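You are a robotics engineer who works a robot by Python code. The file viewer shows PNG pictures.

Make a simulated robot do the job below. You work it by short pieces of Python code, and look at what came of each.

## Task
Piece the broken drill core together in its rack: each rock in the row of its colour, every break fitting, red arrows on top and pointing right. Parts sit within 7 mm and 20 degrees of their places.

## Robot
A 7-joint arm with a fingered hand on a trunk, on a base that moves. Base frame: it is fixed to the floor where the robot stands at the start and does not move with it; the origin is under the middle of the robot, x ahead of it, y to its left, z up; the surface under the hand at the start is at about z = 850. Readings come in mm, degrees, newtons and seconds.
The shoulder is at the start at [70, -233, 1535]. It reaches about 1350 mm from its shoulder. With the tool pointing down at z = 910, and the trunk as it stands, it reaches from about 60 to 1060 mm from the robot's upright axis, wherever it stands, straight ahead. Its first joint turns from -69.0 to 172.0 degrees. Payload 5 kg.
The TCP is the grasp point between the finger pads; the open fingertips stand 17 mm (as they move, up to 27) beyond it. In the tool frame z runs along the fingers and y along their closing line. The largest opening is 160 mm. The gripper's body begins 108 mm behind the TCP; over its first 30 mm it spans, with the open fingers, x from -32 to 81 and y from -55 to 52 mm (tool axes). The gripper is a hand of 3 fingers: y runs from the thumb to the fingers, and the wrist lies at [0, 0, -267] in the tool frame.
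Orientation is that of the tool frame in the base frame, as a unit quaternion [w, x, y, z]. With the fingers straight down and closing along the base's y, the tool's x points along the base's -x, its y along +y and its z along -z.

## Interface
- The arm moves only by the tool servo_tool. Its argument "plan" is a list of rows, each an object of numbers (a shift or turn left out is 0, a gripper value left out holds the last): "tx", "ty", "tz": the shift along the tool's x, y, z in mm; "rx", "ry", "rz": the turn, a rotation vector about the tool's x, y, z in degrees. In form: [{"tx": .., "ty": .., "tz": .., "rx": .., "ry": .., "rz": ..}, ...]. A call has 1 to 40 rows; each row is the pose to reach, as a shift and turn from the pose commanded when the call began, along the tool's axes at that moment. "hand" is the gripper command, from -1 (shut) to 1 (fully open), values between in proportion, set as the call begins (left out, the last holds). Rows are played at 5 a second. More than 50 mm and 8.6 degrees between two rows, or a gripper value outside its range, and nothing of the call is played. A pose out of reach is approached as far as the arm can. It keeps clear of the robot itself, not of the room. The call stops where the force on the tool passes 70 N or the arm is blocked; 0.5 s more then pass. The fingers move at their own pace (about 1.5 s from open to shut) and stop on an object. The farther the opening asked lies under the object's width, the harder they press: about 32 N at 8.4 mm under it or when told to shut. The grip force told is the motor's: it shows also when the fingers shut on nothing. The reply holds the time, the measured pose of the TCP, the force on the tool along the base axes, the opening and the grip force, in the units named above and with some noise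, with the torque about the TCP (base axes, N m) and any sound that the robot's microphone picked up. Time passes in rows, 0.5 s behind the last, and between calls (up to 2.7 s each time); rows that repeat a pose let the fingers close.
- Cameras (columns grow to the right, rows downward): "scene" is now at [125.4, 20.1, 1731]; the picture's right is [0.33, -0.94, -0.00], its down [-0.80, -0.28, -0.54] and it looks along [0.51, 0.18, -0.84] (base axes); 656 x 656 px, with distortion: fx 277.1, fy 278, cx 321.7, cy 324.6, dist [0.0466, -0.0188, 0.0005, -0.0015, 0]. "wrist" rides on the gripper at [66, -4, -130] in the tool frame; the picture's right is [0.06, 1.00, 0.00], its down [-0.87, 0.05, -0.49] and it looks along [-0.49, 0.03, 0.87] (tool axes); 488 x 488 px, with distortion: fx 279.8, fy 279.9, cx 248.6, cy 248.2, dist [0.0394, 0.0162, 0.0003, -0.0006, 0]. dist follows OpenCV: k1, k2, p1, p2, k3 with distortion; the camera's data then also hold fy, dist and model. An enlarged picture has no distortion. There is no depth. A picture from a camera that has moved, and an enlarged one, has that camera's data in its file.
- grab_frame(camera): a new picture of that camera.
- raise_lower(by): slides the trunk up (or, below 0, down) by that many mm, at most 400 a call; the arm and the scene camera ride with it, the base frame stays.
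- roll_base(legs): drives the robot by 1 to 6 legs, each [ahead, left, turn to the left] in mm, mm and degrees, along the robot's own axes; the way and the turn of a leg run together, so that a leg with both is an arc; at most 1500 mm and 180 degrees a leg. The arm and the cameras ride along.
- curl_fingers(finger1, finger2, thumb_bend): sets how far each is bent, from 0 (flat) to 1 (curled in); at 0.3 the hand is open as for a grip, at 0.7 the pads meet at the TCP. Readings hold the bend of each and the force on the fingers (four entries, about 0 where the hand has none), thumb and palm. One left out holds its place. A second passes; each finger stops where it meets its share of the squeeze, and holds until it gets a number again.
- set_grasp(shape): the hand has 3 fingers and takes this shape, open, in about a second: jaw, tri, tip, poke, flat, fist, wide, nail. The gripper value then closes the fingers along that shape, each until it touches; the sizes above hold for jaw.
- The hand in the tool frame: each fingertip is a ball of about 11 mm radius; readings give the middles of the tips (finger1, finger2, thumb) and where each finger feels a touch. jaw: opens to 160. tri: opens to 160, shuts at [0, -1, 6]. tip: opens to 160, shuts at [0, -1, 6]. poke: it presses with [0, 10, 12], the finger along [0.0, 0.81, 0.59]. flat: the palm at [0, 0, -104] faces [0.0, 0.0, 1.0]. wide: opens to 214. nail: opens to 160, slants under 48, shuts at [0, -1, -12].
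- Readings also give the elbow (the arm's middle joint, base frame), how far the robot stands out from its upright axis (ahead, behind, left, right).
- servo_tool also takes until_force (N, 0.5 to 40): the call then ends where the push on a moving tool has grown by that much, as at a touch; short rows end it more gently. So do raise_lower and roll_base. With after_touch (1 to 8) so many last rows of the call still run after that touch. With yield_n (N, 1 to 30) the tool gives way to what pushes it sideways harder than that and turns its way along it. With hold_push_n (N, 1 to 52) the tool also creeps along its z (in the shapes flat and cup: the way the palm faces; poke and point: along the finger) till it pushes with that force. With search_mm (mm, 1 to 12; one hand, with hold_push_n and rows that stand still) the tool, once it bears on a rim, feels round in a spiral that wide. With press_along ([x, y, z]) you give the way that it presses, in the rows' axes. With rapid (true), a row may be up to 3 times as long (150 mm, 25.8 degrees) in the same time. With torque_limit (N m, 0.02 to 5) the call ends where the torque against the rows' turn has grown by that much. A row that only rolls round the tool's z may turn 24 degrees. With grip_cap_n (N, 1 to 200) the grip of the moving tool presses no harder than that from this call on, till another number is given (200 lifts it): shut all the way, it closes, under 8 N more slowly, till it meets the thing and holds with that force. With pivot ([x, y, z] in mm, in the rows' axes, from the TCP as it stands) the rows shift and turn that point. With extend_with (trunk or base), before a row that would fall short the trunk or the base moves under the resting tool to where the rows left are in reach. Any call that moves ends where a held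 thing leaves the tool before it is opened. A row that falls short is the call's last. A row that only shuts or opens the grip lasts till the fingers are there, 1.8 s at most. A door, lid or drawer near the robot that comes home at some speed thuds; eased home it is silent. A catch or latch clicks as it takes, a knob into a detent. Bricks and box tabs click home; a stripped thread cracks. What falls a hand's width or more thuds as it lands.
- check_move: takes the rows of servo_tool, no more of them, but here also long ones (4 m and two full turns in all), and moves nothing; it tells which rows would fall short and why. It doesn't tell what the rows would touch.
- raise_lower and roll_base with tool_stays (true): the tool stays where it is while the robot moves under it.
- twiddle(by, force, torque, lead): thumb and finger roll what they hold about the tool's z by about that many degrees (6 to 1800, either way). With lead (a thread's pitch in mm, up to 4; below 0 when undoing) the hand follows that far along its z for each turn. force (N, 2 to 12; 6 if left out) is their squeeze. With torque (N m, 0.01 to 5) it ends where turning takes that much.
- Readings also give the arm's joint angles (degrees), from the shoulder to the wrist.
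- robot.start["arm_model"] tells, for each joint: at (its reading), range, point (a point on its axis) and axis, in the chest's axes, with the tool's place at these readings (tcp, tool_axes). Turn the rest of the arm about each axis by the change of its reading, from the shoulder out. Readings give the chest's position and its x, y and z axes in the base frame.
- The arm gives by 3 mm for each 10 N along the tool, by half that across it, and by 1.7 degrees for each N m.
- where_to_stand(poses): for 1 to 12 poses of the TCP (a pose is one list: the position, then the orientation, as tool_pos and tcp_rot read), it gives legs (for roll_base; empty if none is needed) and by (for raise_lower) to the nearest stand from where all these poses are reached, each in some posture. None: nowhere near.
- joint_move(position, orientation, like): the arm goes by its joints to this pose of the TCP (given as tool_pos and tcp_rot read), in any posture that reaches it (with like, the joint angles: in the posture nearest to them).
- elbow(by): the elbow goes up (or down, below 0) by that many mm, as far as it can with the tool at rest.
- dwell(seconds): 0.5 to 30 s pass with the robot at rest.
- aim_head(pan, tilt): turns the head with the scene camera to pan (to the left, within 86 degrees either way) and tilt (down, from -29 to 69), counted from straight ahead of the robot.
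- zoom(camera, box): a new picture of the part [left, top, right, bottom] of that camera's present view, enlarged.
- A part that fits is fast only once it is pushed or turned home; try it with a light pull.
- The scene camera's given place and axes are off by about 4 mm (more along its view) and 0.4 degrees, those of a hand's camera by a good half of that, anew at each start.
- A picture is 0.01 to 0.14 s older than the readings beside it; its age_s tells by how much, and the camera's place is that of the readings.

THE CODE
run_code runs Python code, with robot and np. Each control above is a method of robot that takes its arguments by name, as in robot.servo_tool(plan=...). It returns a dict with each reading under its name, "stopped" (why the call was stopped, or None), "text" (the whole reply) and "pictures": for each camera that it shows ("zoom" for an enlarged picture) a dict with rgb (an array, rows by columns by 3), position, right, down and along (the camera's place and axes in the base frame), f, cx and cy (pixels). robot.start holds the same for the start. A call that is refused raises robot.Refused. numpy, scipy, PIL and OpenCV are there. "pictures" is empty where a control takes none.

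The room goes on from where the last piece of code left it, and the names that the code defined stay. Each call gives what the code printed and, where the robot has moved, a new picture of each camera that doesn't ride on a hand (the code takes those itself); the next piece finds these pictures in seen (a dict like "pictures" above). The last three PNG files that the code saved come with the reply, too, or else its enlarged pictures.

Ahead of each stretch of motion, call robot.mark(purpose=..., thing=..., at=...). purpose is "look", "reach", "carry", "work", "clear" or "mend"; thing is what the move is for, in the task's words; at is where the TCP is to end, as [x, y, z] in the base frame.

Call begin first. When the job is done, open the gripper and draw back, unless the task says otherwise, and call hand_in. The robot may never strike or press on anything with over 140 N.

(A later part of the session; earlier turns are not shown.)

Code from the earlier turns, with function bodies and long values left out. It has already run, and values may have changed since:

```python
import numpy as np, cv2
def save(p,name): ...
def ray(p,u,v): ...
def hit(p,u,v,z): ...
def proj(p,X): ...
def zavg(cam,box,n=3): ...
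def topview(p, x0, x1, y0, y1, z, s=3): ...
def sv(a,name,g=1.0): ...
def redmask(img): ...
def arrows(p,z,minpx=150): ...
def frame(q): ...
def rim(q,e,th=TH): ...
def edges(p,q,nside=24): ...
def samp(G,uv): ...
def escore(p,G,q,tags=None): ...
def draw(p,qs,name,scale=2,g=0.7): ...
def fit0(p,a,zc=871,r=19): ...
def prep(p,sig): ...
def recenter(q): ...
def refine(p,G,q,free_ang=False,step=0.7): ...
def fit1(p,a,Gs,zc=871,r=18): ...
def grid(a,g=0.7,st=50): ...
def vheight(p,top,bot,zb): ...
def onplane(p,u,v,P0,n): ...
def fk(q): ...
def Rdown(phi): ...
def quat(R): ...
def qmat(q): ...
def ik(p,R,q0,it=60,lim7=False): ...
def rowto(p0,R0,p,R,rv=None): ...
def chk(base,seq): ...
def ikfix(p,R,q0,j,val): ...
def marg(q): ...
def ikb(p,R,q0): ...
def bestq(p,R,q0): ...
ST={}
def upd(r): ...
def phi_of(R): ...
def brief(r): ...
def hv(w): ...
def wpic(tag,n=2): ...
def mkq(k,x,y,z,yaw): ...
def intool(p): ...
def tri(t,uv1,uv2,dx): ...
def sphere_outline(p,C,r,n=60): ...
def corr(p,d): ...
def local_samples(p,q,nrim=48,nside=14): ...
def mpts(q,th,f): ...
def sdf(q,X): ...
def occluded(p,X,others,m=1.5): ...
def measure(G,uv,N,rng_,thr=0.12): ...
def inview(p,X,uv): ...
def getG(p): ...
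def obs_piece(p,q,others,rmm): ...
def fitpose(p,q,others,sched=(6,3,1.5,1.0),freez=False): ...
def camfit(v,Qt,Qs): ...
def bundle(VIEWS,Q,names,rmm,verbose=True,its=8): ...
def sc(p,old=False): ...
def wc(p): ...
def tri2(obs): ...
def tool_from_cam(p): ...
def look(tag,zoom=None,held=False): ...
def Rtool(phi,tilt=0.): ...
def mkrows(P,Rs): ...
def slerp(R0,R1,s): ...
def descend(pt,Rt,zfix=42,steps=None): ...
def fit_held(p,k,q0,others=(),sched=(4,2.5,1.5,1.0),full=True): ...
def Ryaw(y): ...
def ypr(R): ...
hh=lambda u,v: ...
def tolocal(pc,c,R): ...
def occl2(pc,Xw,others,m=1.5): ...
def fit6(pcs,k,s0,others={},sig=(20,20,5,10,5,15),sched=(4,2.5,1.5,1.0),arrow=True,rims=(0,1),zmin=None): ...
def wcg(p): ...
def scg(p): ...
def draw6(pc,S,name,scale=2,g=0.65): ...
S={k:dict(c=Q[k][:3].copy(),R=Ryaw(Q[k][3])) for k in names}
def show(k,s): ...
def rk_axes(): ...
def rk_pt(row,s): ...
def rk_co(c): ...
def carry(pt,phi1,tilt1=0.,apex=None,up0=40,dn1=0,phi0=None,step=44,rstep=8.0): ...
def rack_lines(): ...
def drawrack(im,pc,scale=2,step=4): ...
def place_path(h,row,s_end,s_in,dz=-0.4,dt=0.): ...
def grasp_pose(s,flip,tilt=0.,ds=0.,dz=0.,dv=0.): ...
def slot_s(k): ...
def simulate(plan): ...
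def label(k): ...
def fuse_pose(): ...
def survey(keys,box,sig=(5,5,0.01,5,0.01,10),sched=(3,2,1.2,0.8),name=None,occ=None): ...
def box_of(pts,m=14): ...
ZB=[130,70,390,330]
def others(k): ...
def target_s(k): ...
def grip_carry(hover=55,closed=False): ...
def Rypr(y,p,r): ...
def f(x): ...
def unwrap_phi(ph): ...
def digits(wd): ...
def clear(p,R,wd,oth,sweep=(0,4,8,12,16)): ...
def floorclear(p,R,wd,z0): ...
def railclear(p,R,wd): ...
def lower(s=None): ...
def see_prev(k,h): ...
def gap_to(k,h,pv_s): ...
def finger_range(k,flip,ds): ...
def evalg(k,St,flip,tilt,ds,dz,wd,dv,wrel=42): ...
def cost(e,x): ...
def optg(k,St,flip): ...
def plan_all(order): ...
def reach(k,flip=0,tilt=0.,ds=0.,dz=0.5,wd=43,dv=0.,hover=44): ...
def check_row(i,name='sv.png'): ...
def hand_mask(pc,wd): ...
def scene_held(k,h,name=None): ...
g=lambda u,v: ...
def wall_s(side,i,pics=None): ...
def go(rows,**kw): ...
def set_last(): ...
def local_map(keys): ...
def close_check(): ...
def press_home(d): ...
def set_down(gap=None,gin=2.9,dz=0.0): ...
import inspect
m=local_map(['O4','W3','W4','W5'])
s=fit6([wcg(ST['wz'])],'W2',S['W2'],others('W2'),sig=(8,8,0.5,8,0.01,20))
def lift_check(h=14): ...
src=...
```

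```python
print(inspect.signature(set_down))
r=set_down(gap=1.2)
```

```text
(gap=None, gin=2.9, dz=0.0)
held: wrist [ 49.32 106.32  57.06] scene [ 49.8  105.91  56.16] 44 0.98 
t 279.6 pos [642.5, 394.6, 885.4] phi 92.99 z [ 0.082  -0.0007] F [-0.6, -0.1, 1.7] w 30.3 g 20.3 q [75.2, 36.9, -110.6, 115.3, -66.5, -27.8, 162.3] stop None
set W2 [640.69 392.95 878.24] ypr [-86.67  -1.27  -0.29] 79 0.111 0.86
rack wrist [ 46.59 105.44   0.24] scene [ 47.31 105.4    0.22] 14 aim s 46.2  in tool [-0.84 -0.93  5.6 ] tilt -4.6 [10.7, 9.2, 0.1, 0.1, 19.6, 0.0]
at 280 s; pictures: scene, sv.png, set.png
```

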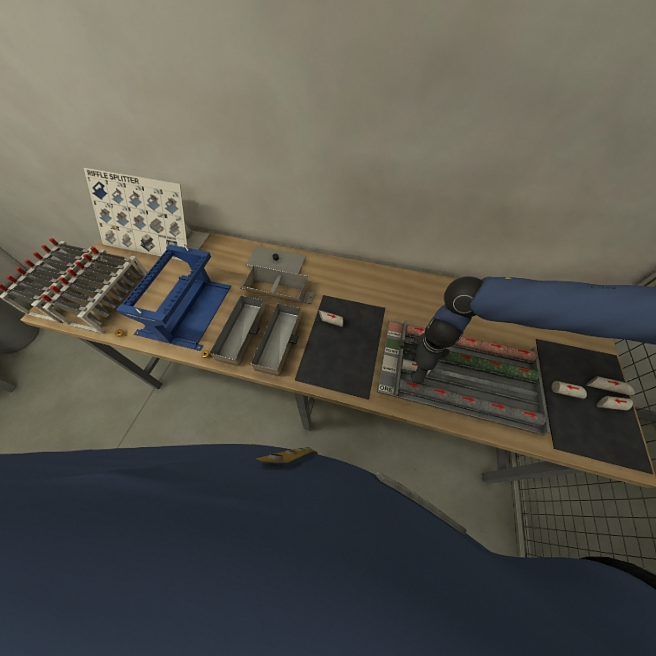

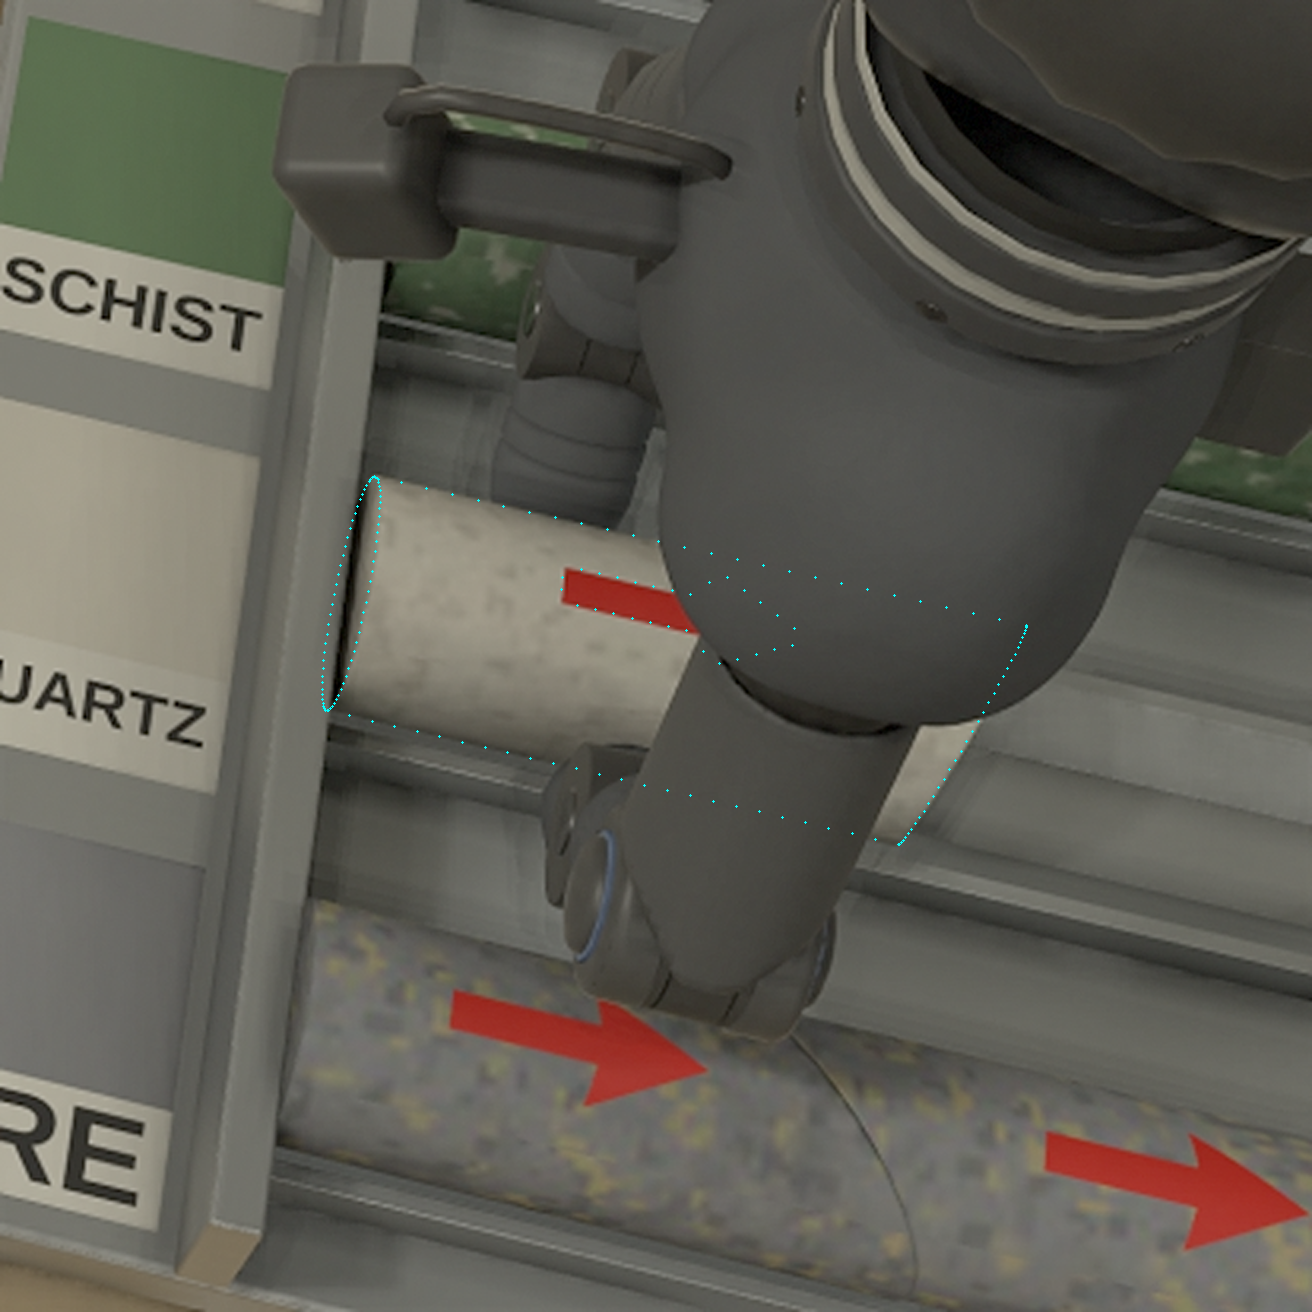

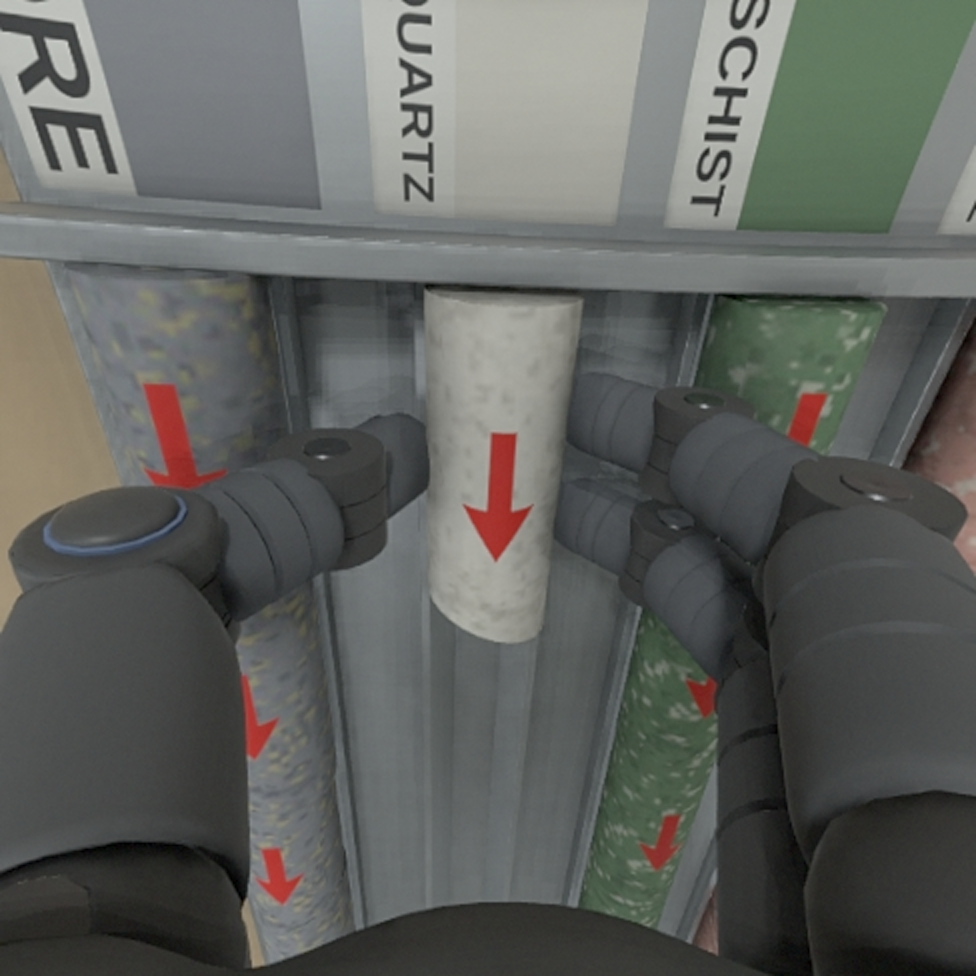

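```python
for k in ['W3','W4','W5']:
    S[k]=dict(c=m[k]['c']*[1,1,0]+[0,-1,871.2],R=Ryaw(ypr(m[k]['R'])[0]))
print(optg('W5',S,1));print(optg('W5',S,0))
for a in [(1,2,12,5.5,40,1),(1,2,8,5.5,40,1.5),(1,0,10,5,40,1.7),(1,2,10,4.5,40,1.7),(1,3,10,4.5,40,1.7),(1,0,12,4,40,1.7),(1,1,12,4.5,39.5,1.5)]:
    print(a,evalg('W5',S,*a))
```

```text
(array([ 2. , 12. ,  5.5, 40.5,  1. ]), 11.977, {'own': (3.4, 2.0), 'nb': (33.9, 1.7), 'fl': 6.4, 'nb2': (1.1, 7.8), 'rl': (5.3, 7.1, 7.1), 'end': 7.9})
(array([-12.,  -2.,   6.,  40.,  -2.]), 15.6495, {'own': (1.7, 3.3), 'nb': (1.2, 57.9), 'fl': 2.5, 'nb2': (10.3, 1.2), 'rl': (11.4, 1.8, 3.0), 'end': 6.9})
(1, 2, 12, 5.5, 40, 1) {'own': (3.2, 1.7), 'nb': (33.9, 1.9), 'fl': 6.4, 'nb2': (1.1, 7.8), 'rl': (5.3, 7.1, 7.1), 'end': 7.9}
(1, 2, 8, 5.5, 40, 1.5) {'own': (3.6, 1.2), 'nb': (37.1, 1.9), 'fl': 6.4, 'nb2': (1.1, 7.8), 'rl': (5.3, 7.1, 7.1), 'end': 11.9}
(1, 0, 10, 5, 40, 1.7) {'own': (4.0, 0.8), 'nb': (35.8, 1.4), 'fl': 7.0, 'nb2': (2.3, 6.7), 'rl': (5.7, 5.9, 7.6), 'end': 9.9}
(1, 2, 10, 4.5, 40, 1.7) {'own': (3.8, 0.8), 'nb': (35.7, 1.9), 'fl': 5.4, 'nb2': (0.5, 7.4), 'rl': (4.5, 6.3, 6.1), 'end': 9.9}
(1, 3, 10, 4.5, 40, 1.7) {'own': (3.7, 0.9), 'nb': (35.7, 2.2), 'fl': 4.8, 'nb2': (-0.4, 7.8), 'rl': (4.2, 6.7, 5.7), 'end': 9.9}
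(1, 0, 12, 4, 40, 1.7) {'own': (3.9, 0.6), 'nb': (33.9, 1.3), 'fl': 6.0, 'nb2': (1.6, 6.4), 'rl': (4.9, 5.1, 6.6), 'end': 7.9}
(1, 1, 12, 4.5, 39.5, 1.5) {'own': (3.4, 0.7), 'nb': (33.9, 1.8), 'fl': 5.9, 'nb2': (1.2, 7.0), 'rl': (4.9, 5.9, 6.6), 'end': 7.9}
at 280 s; pictures: none, as the robot has not moved
```

```python
r=reach('W5',flip=1,tilt=1,ds=11,dz=4.5,wd=40,dv=1.3)
m2=local_map(['W5','W4','W3'])
```

```text
t 287.3 pos [720.9, -176.8, 928.2] phi -78.55 z [0.0097 0.0024] F [0.0, -1.0, -0.5] w 38.8 g 0.0 q [90.0, 70.1, -122.2, 83.9, -57.2, 2.7, -86.8] stop None
  W2 s 47.19 dt 0.25 yaw -0.2 roll 0.2 gap 2.19 70 0.93
W5 [ 0.28 -0.16  0.3 ] [ 0. -0. -0.] 148 0.94
W4 [ 0.37 -0.69  0.24] [ 0.1 -0.   0.3] 136 0.96
W3 [ 0.48 -0.36  0.18] [-0.1 -0.  -0.2] 167 0.88
at 287 s; pictures: scene, w.png, sv.png
```

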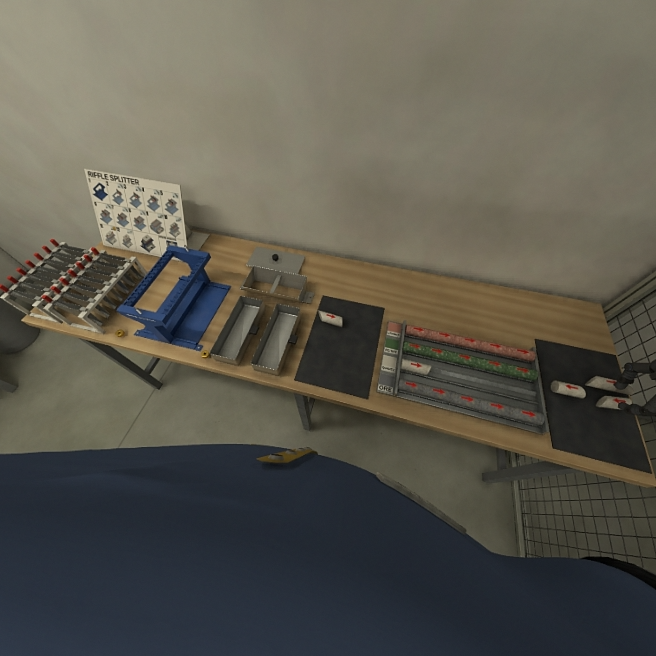

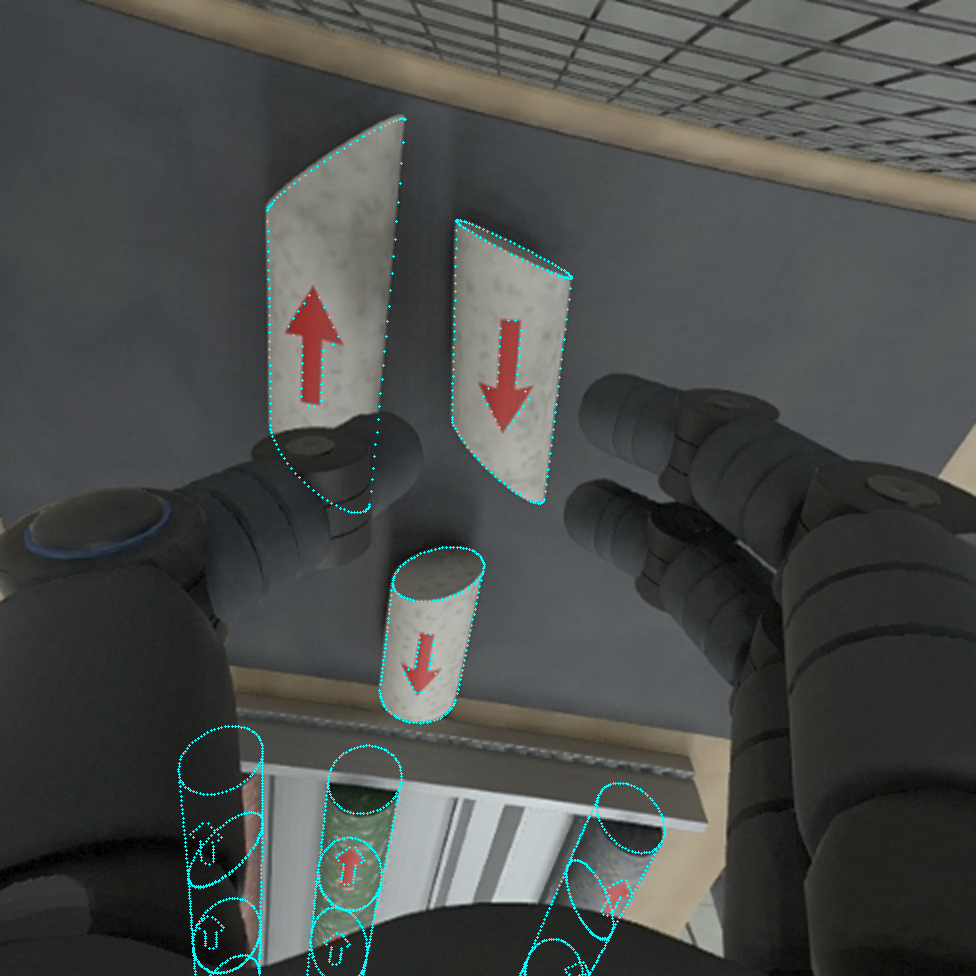

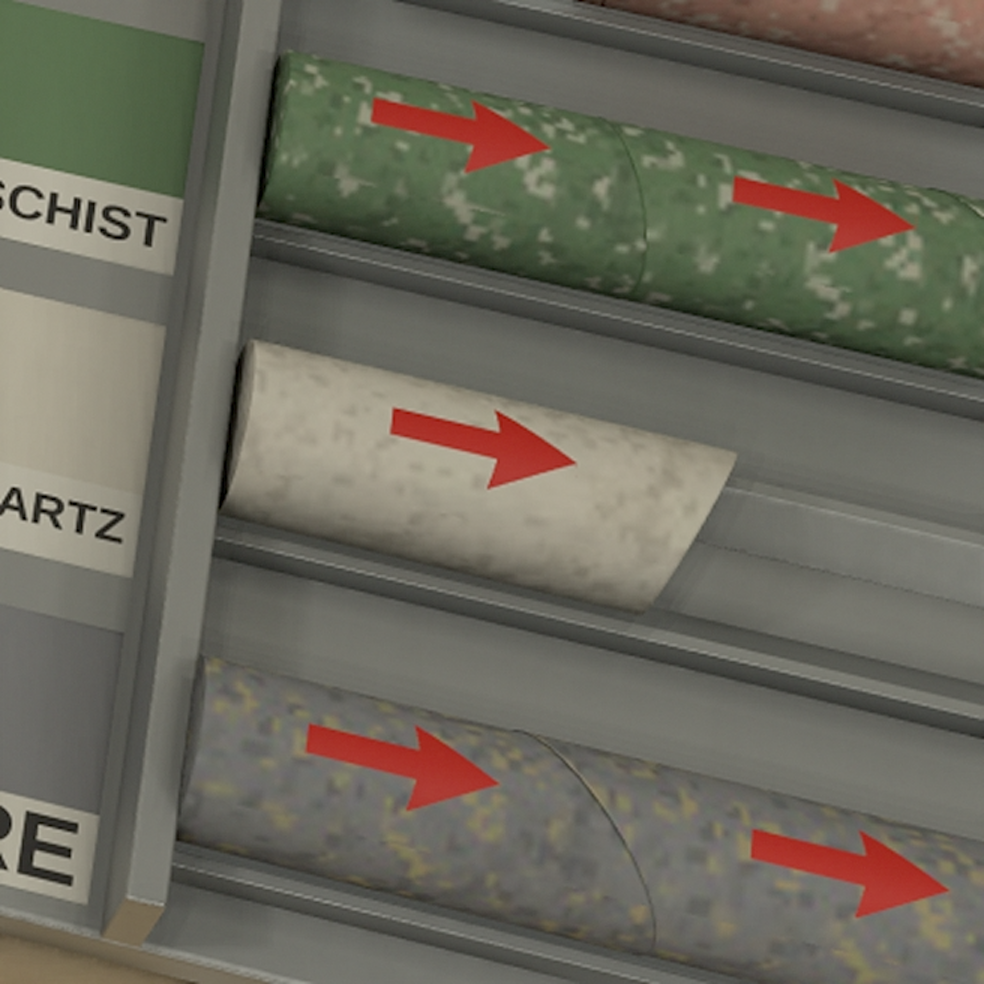

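```python
St={**S,**{k:dict(c=v['c']*[1,1,0]+[0,0,871.2],R=Ryaw(ypr(v['R'])[0])) for k,v in m2.items()}}
print(ST['r']['fingertips'],ST['r']['bend'],ST['r']['width'])
for a in [(1,1,11,4.5,39.3,1.3),(1,1,10,4.5,39.3,0.9),(1,1,10,4,39.3,0.9),(1,1,9,4.5,39.3,0.9)]:
    print(a,evalg('W5',St,*a))
```

```text
[[15.1, 30.7, 6.1], [-15.3, 29.6, 6.1], [0.6, -32.4, 4.6]] [0.6, 0.6, 0.6] 38.8
(1, 1, 11, 4.5, 39.3, 1.3) {'own': (3.1, 0.8), 'nb': (34.9, 1.7), 'fl': 5.9, 'nb2': (1.2, 7.0), 'rl': (4.9, 5.9, 6.6), 'end': 8.9}
(1, 1, 10, 4.5, 39.3, 0.9) {'own': (2.7, 1.2), 'nb': (35.7, 1.2), 'fl': 6.0, 'nb2': (1.2, 7.0), 'rl': (4.9, 5.9, 6.6), 'end': 9.9}
(1, 1, 10, 4, 39.3, 0.9) {'own': (2.6, 1.1), 'nb': (35.5, 1.0), 'fl': 5.5, 'nb2': (0.9, 6.8), 'rl': (4.5, 5.5, 6.1), 'end': 9.9}
(1, 1, 9, 4.5, 39.3, 0.9) {'own': (2.7, 1.2), 'nb': (36.3, 1.1), 'fl': 6.0, 'nb2': (1.2, 7.0), 'rl': (4.9, 5.9, 6.6), 'end': 10.9}
at 287 s; pictures: none, as the robot has not moved
```

```python
ST['G'].update(ds=10,dz=4.3,dv=1.2)
lower(m2['W5']);close_check()
```

```text
map W5 [ 721.6 -189.6  871.2] ypr [101.31   0.     0.  ] None 0 0
seen W5 [ 721.88 -189.76  871.5 ] ypr [101.36  -0.    -0.04] 148 0.107 0.94
t 289.8 pos [717.3, -180.7, 880.6] phi -78.65 z [ 0.0187 -0.0024] F [0.2, 0.1, 0.4] w 38.8 g 0.0 q [85.2, 68.5, -122.2, 81.3, -52.2, 2.6, -87.1] stop None
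in tool [ 9.13 -2.33  9.4 ] want [10.   -1.82  9.8 ] roll -0.1 inl 0.94 fingerF [0.0, 0.0, 0.0, 0.0, 0.1, 0.0] None
t 290.9 pos [717.5, -180.7, 880.3] phi -78.56 z [ 0.0187 -0.0024] F [-0.1, 1.5, -0.9] w 31.1 g 19.3 q [85.1, 68.5, -122.2, 81.3, -52.2, 2.6, -87.2] stop None
[[14.9, 18.0, 6.5], [-14.6, 17.4, 7.1], [0.4, -17.7, 4.7]] [8.8, 8.7, 0.0, 0.0, 18.1, 0.1] [[14.0, 26.3, 6.4], [-14.8, 26.4, 5.8], [-0.1, -26.3, 4.6]]
gripped [ 720.41 -192.28  870.98] ypr [101.65   2.31  11.2 ] 79 0.157 0.73
in tool [12.12  0.31  9.7 ]
Traceback (most recent call last):
  File "code106", line 2, in <module>
    lower(m2['W5']);close_check()
                    ~~~~~~~~~~~^^
  File "code64", line 6, in close_check
    assert 29<r['width']<35 and h['inl']>0.75 and abs(ypr(h['R'])[2])<7 and all(x is not None for x in r['touch'])
           ^^^^^^^^^^^^^^^^^^^^^^^^^^^^^^^^^^^^^^^^^^^^^^^^^^^^^^^^^^^^^^^^^^^^^^^^^^^^^^^^^^^^^^^^^^^^^^^^^^^^^^^
AssertionError
at 291 s; pictures: scene, low.png
```

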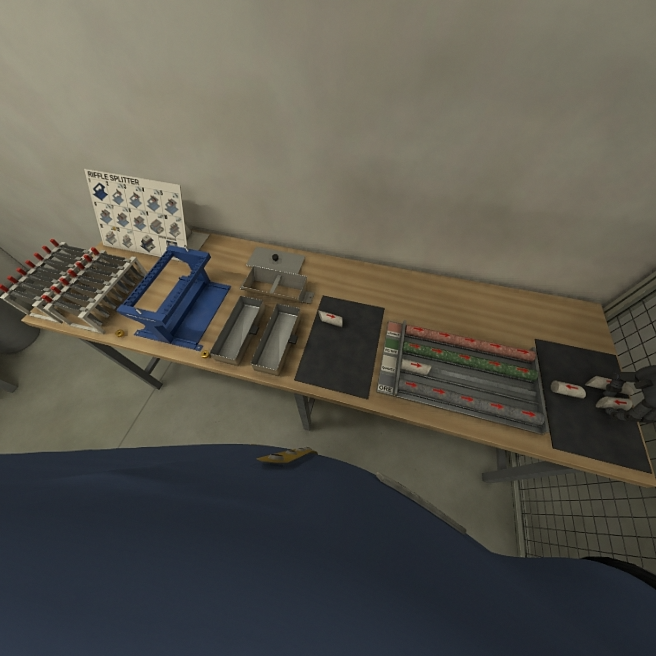

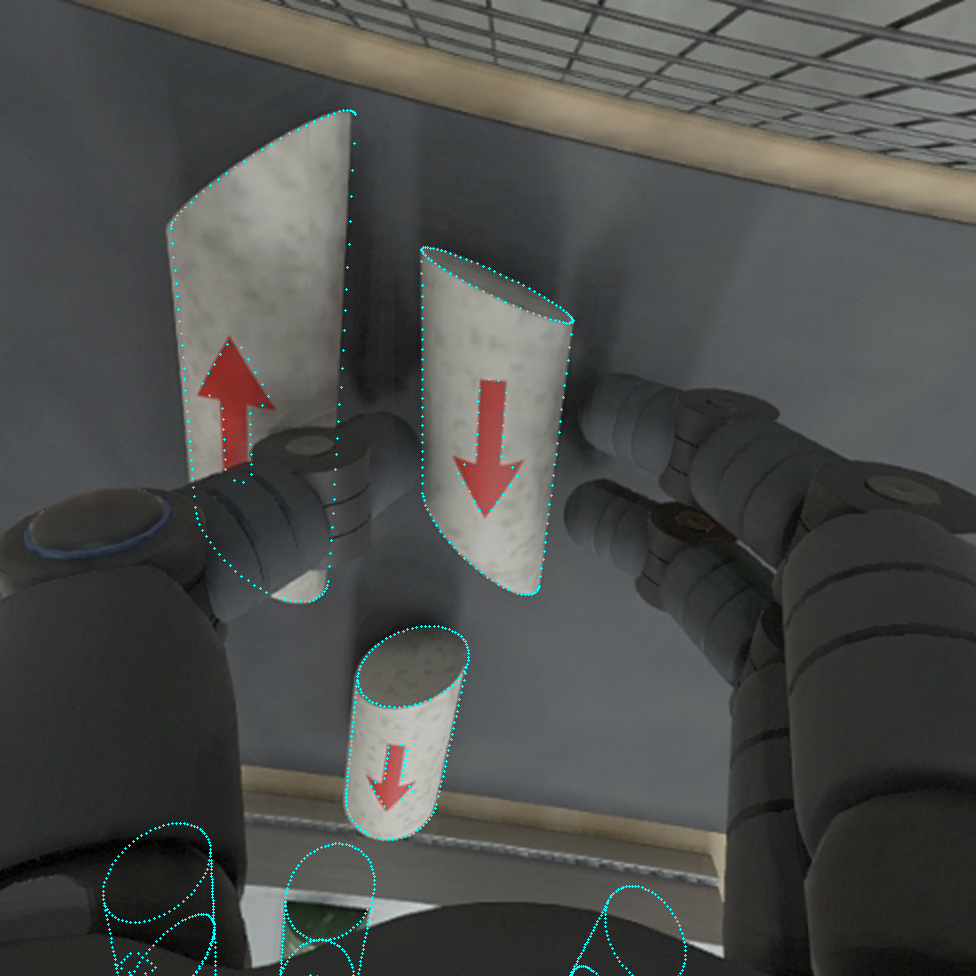

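```python
w=look('W5g2',zoom=ZB,held=True);z=dict(wcg(ST['wz']));z['mask']=None
for init in [ST['low'],dict(c=ST['low']['c'],R=Ryaw(101.4))]:
    h=fit6([z],'W5',init,{},sig=(3,3,1,3,3,15));show('g',h);print((ST['R'].T@(h['c']-ST['p'])).round(2))
draw6(wcg(ST['wz']) if False else wc(w),{**S,'W5':h},'w.png')
sv(cv2.resize(ST['wz']['rgb'],None,fx=2,fy=2,interpolation=cv2.INTER_CUBIC),'z.png',0.7)
```

```text
g [ 720.42 -192.33  870.84] ypr [101.67   2.55  11.18] 77 0.174 0.75
[12.17  0.32  9.84]
g [ 719.87 -189.29  871.51] ypr [101.4   -0.23  -7.29] 72 0.072 0.89
[9.08 0.25 9.16]
at 291 s; pictures: w.png, z.png
```

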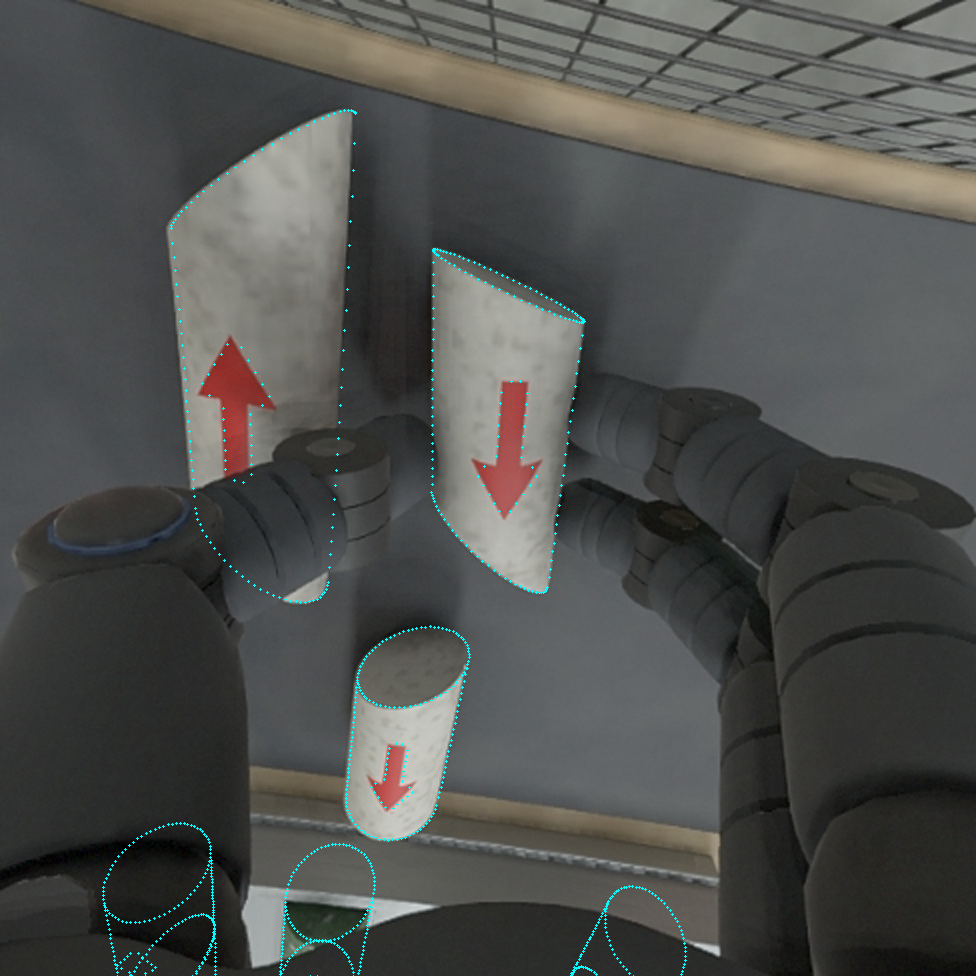

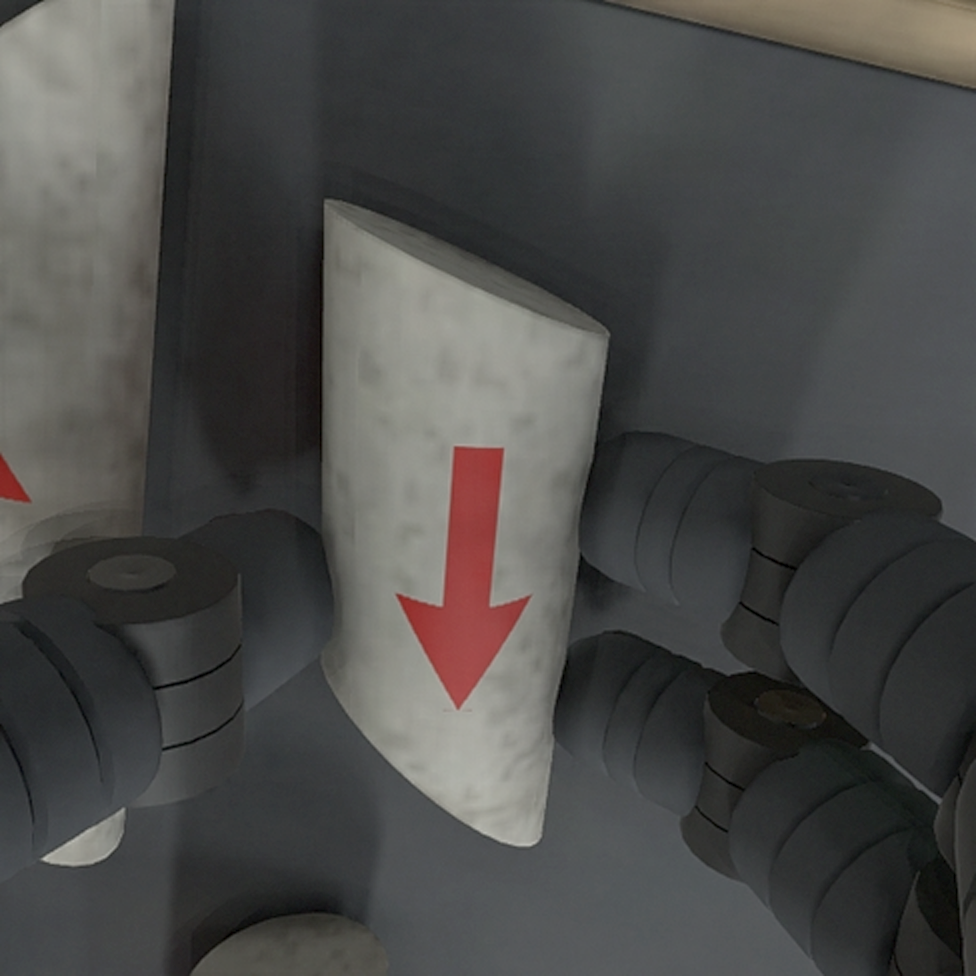

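```python
ST['low']=h;ST['G'].update(tilt=-6.0,dz=3.6,ds=9)
print(evalg('W5',S,1,-6,9,3.6,40,0))
r=grip_carry(closed=True)
```

```text
{'own': (2.5, 1.8), 'nb': (37.0, -3.4), 'fl': 4.0, 'nb2': (5.8, 3.1), 'rl': (6.9, 2.4, 3.7), 'end': 10.9}
t 297.4 pos [643.6, 301.5, 943.3] phi 94.23 z [0.1013 0.0122] F [-0.9, 0.3, -2.3] w 31.2 g 20.2 q [77.1, 49.5, -106.0, 121.3, -68.9, -25.9, 154.1] stop None
touch [[15.2, 17.8, 8.2], [-14.7, 18.6, 8.1], [-0.1, -16.7, 5.2]]
held W5 [642.97 310.31 933.4 ] ypr [-86.15  -1.9   -1.51] 74 0.114 0.82
in tool [9.35 0.02 9.63] rack [129.21 102.36  55.4 ]
at 297 s; pictures: scene, w.png
```

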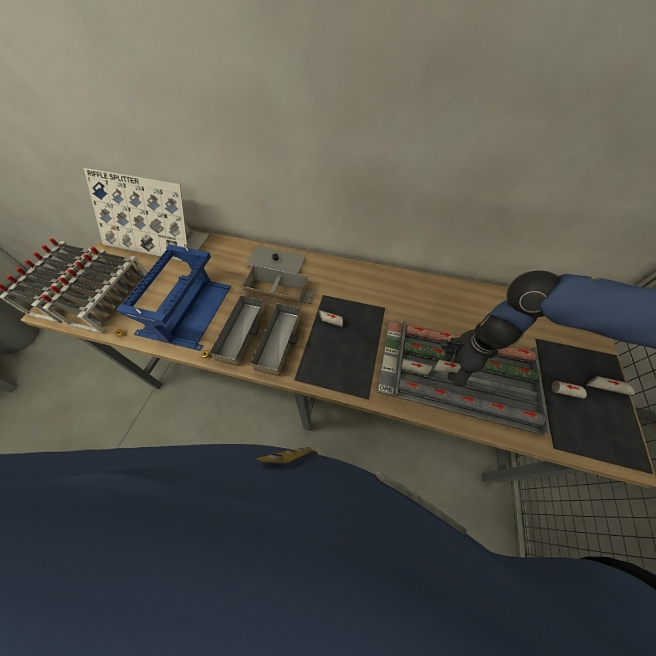

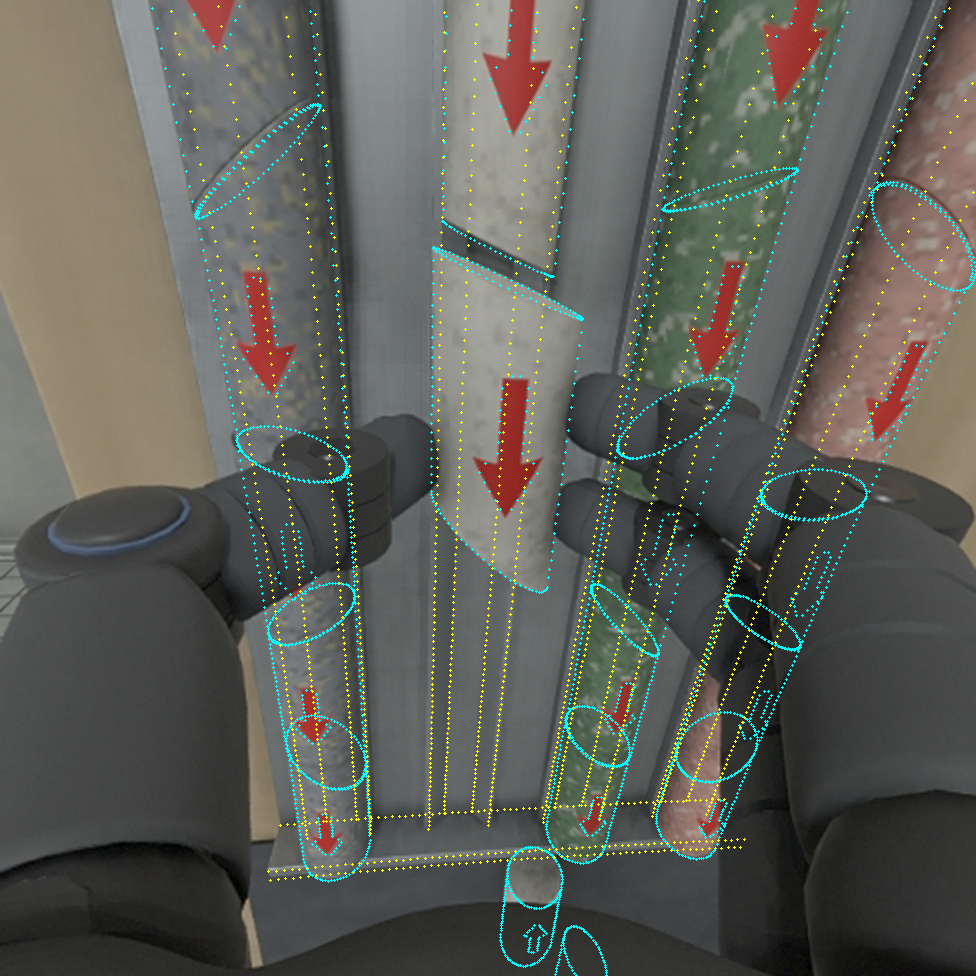

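```python
r=set_down()
```

```text
held: wrist [129.21 102.36  55.83] scene [130.88 102.99  55.01] 20 0.9 ('prev', array([ 46.91, 105.51,  -0.  ]), 89, 0.94)
t 299.8 pos [646.2, 304.9, 889.4] phi 93.62 z [0.1271 0.042 ] F [-1.3, -1.9, 0.9] w 30.6 g 20.1 q [72.0, 49.6, -106.7, 117.3, -61.3, -29.7, 148.1] stop None
set W5 [645.33 315.19 880.27] ypr [-86.96  -1.09  -0.06] 73 0.122 0.86
rack wrist [124.48 105.03   2.27] scene [127.07 105.44   0.28] 13 aim s 126.31 ('prev', array([ 46.09, 105.7 ,   0.  ]), 'gap', 0.93) in tool [ 9.55 -0.51  9.76] tilt -7.4 [7.9, 8.7, 0.1, 0.0, 19.2, 0.0]
at 300 s; pictures: scene, sv.png, set.png
```

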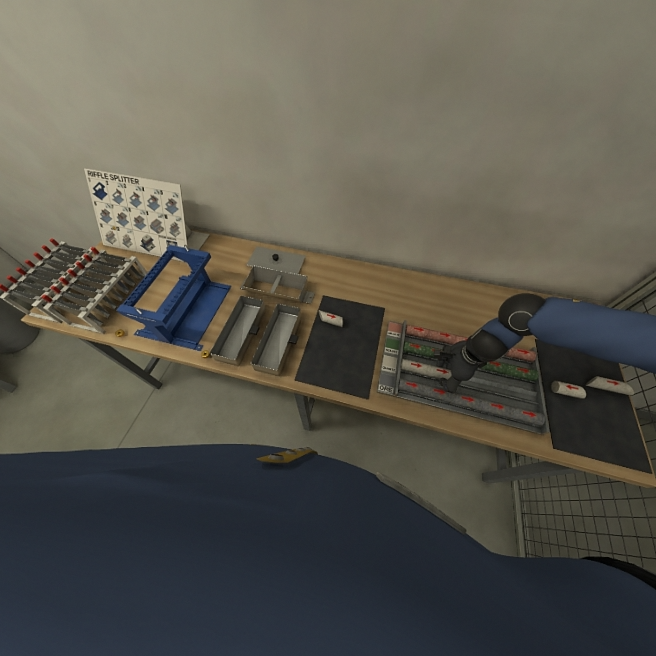

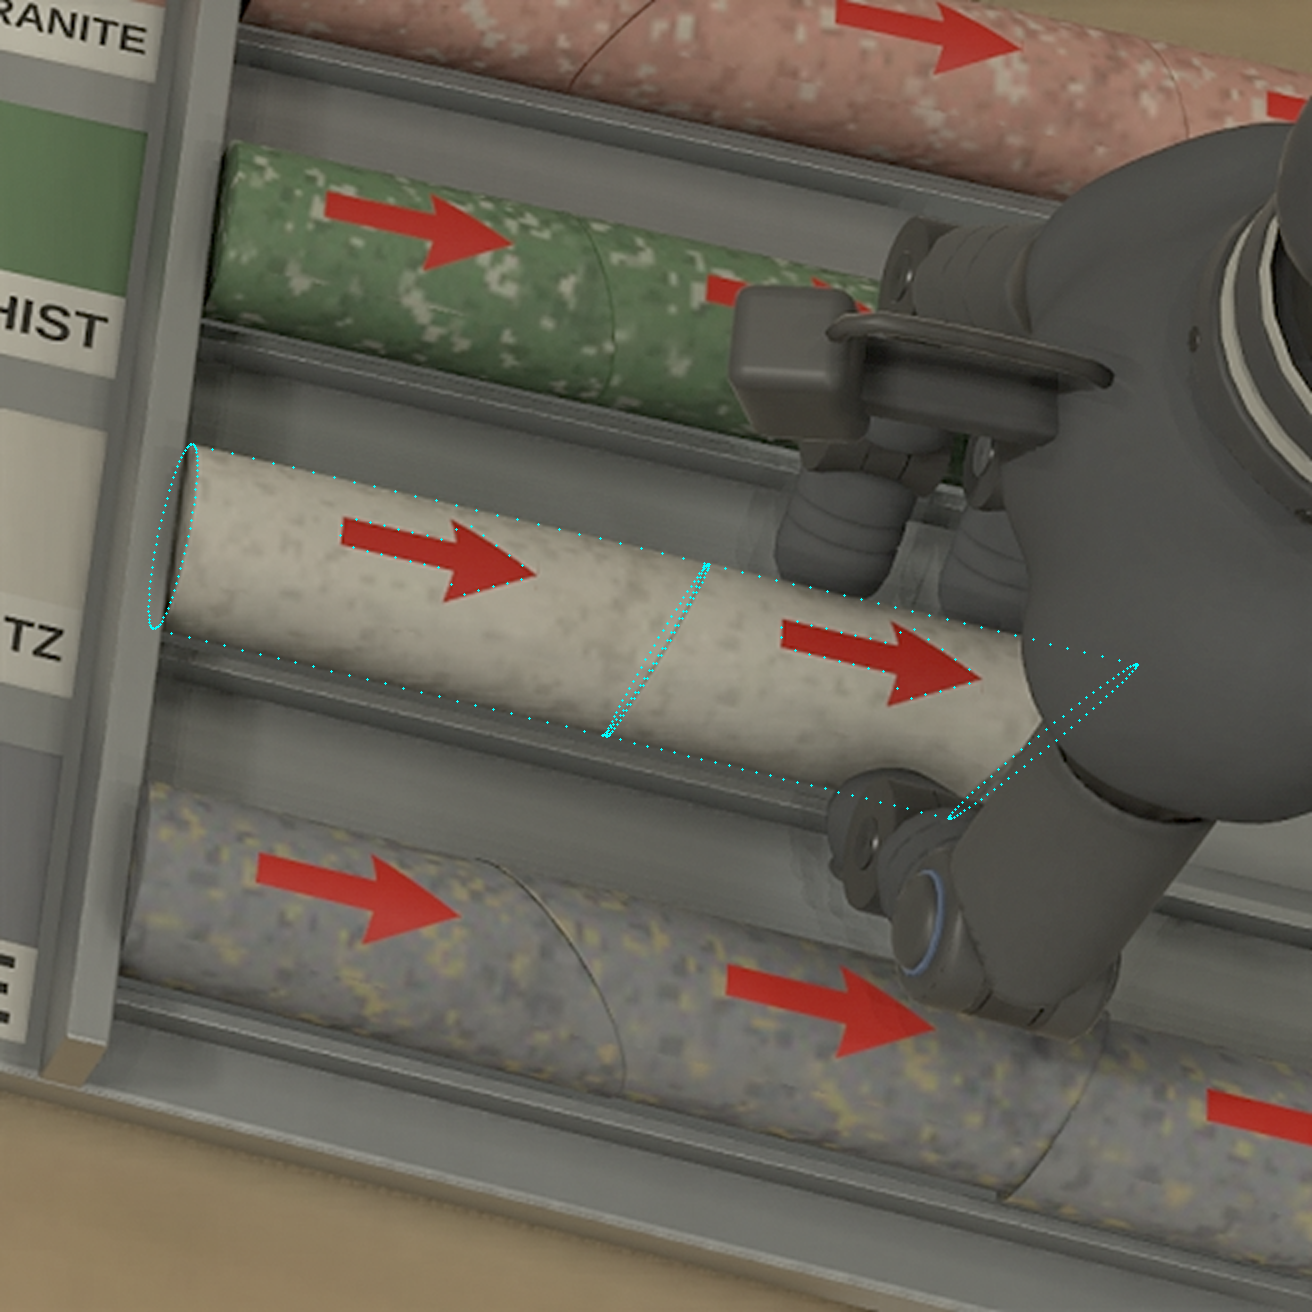

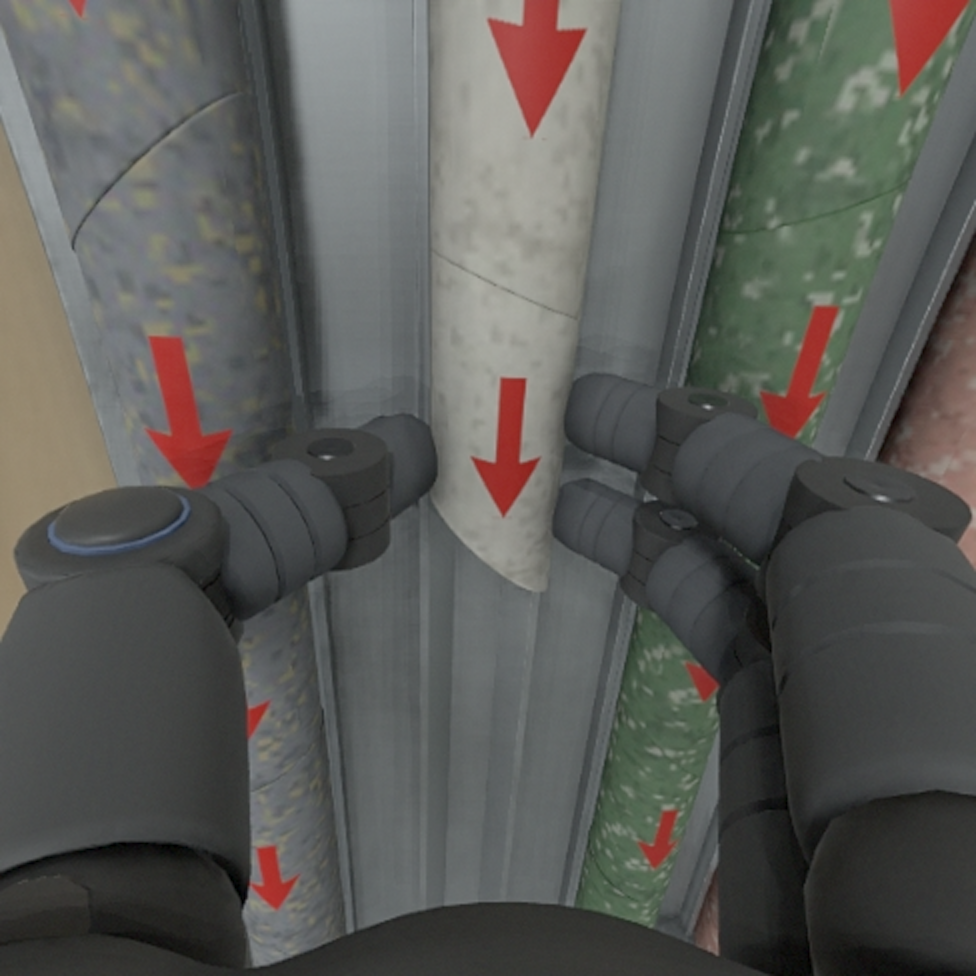

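```python
print(evalg('W4',S,1,-3.5,0,1.5,42.5,0))
r=reach('W4',flip=1,tilt=-3.5,dz=1.5,wd=42.8)
```

```text
{'own': (3.3, 3.1), 'nb': (86.7, 66.3), 'fl': 3.4, 'nb2': (3.1, 3.8), 'rl': (4.3, 1.7, 2.9), 'end': 17.4}
t 304.6 pos [783.4, -182.8, 919.5] phi 94.31 z [0.0618 0.0108] F [0.4, -1.2, 0.3] w 41.3 g 0.0 q [78.7, 66.9, -106.1, 75.1, -59.6, 2.0, 95.2] stop None
W5 poorly seen (35, 0.8571428571428571, array([126.7, 104.3,  -0. ]))
  W2 s 45.97 dt 0.32 yaw 0.1 roll 0.2 gap 0.97 66 0.94
  W5 s 125.98 dt 0.04 yaw 0.0 roll 0.0 gap 0.13 None 0
at 305 s; pictures: scene, w.png, sv.png
```

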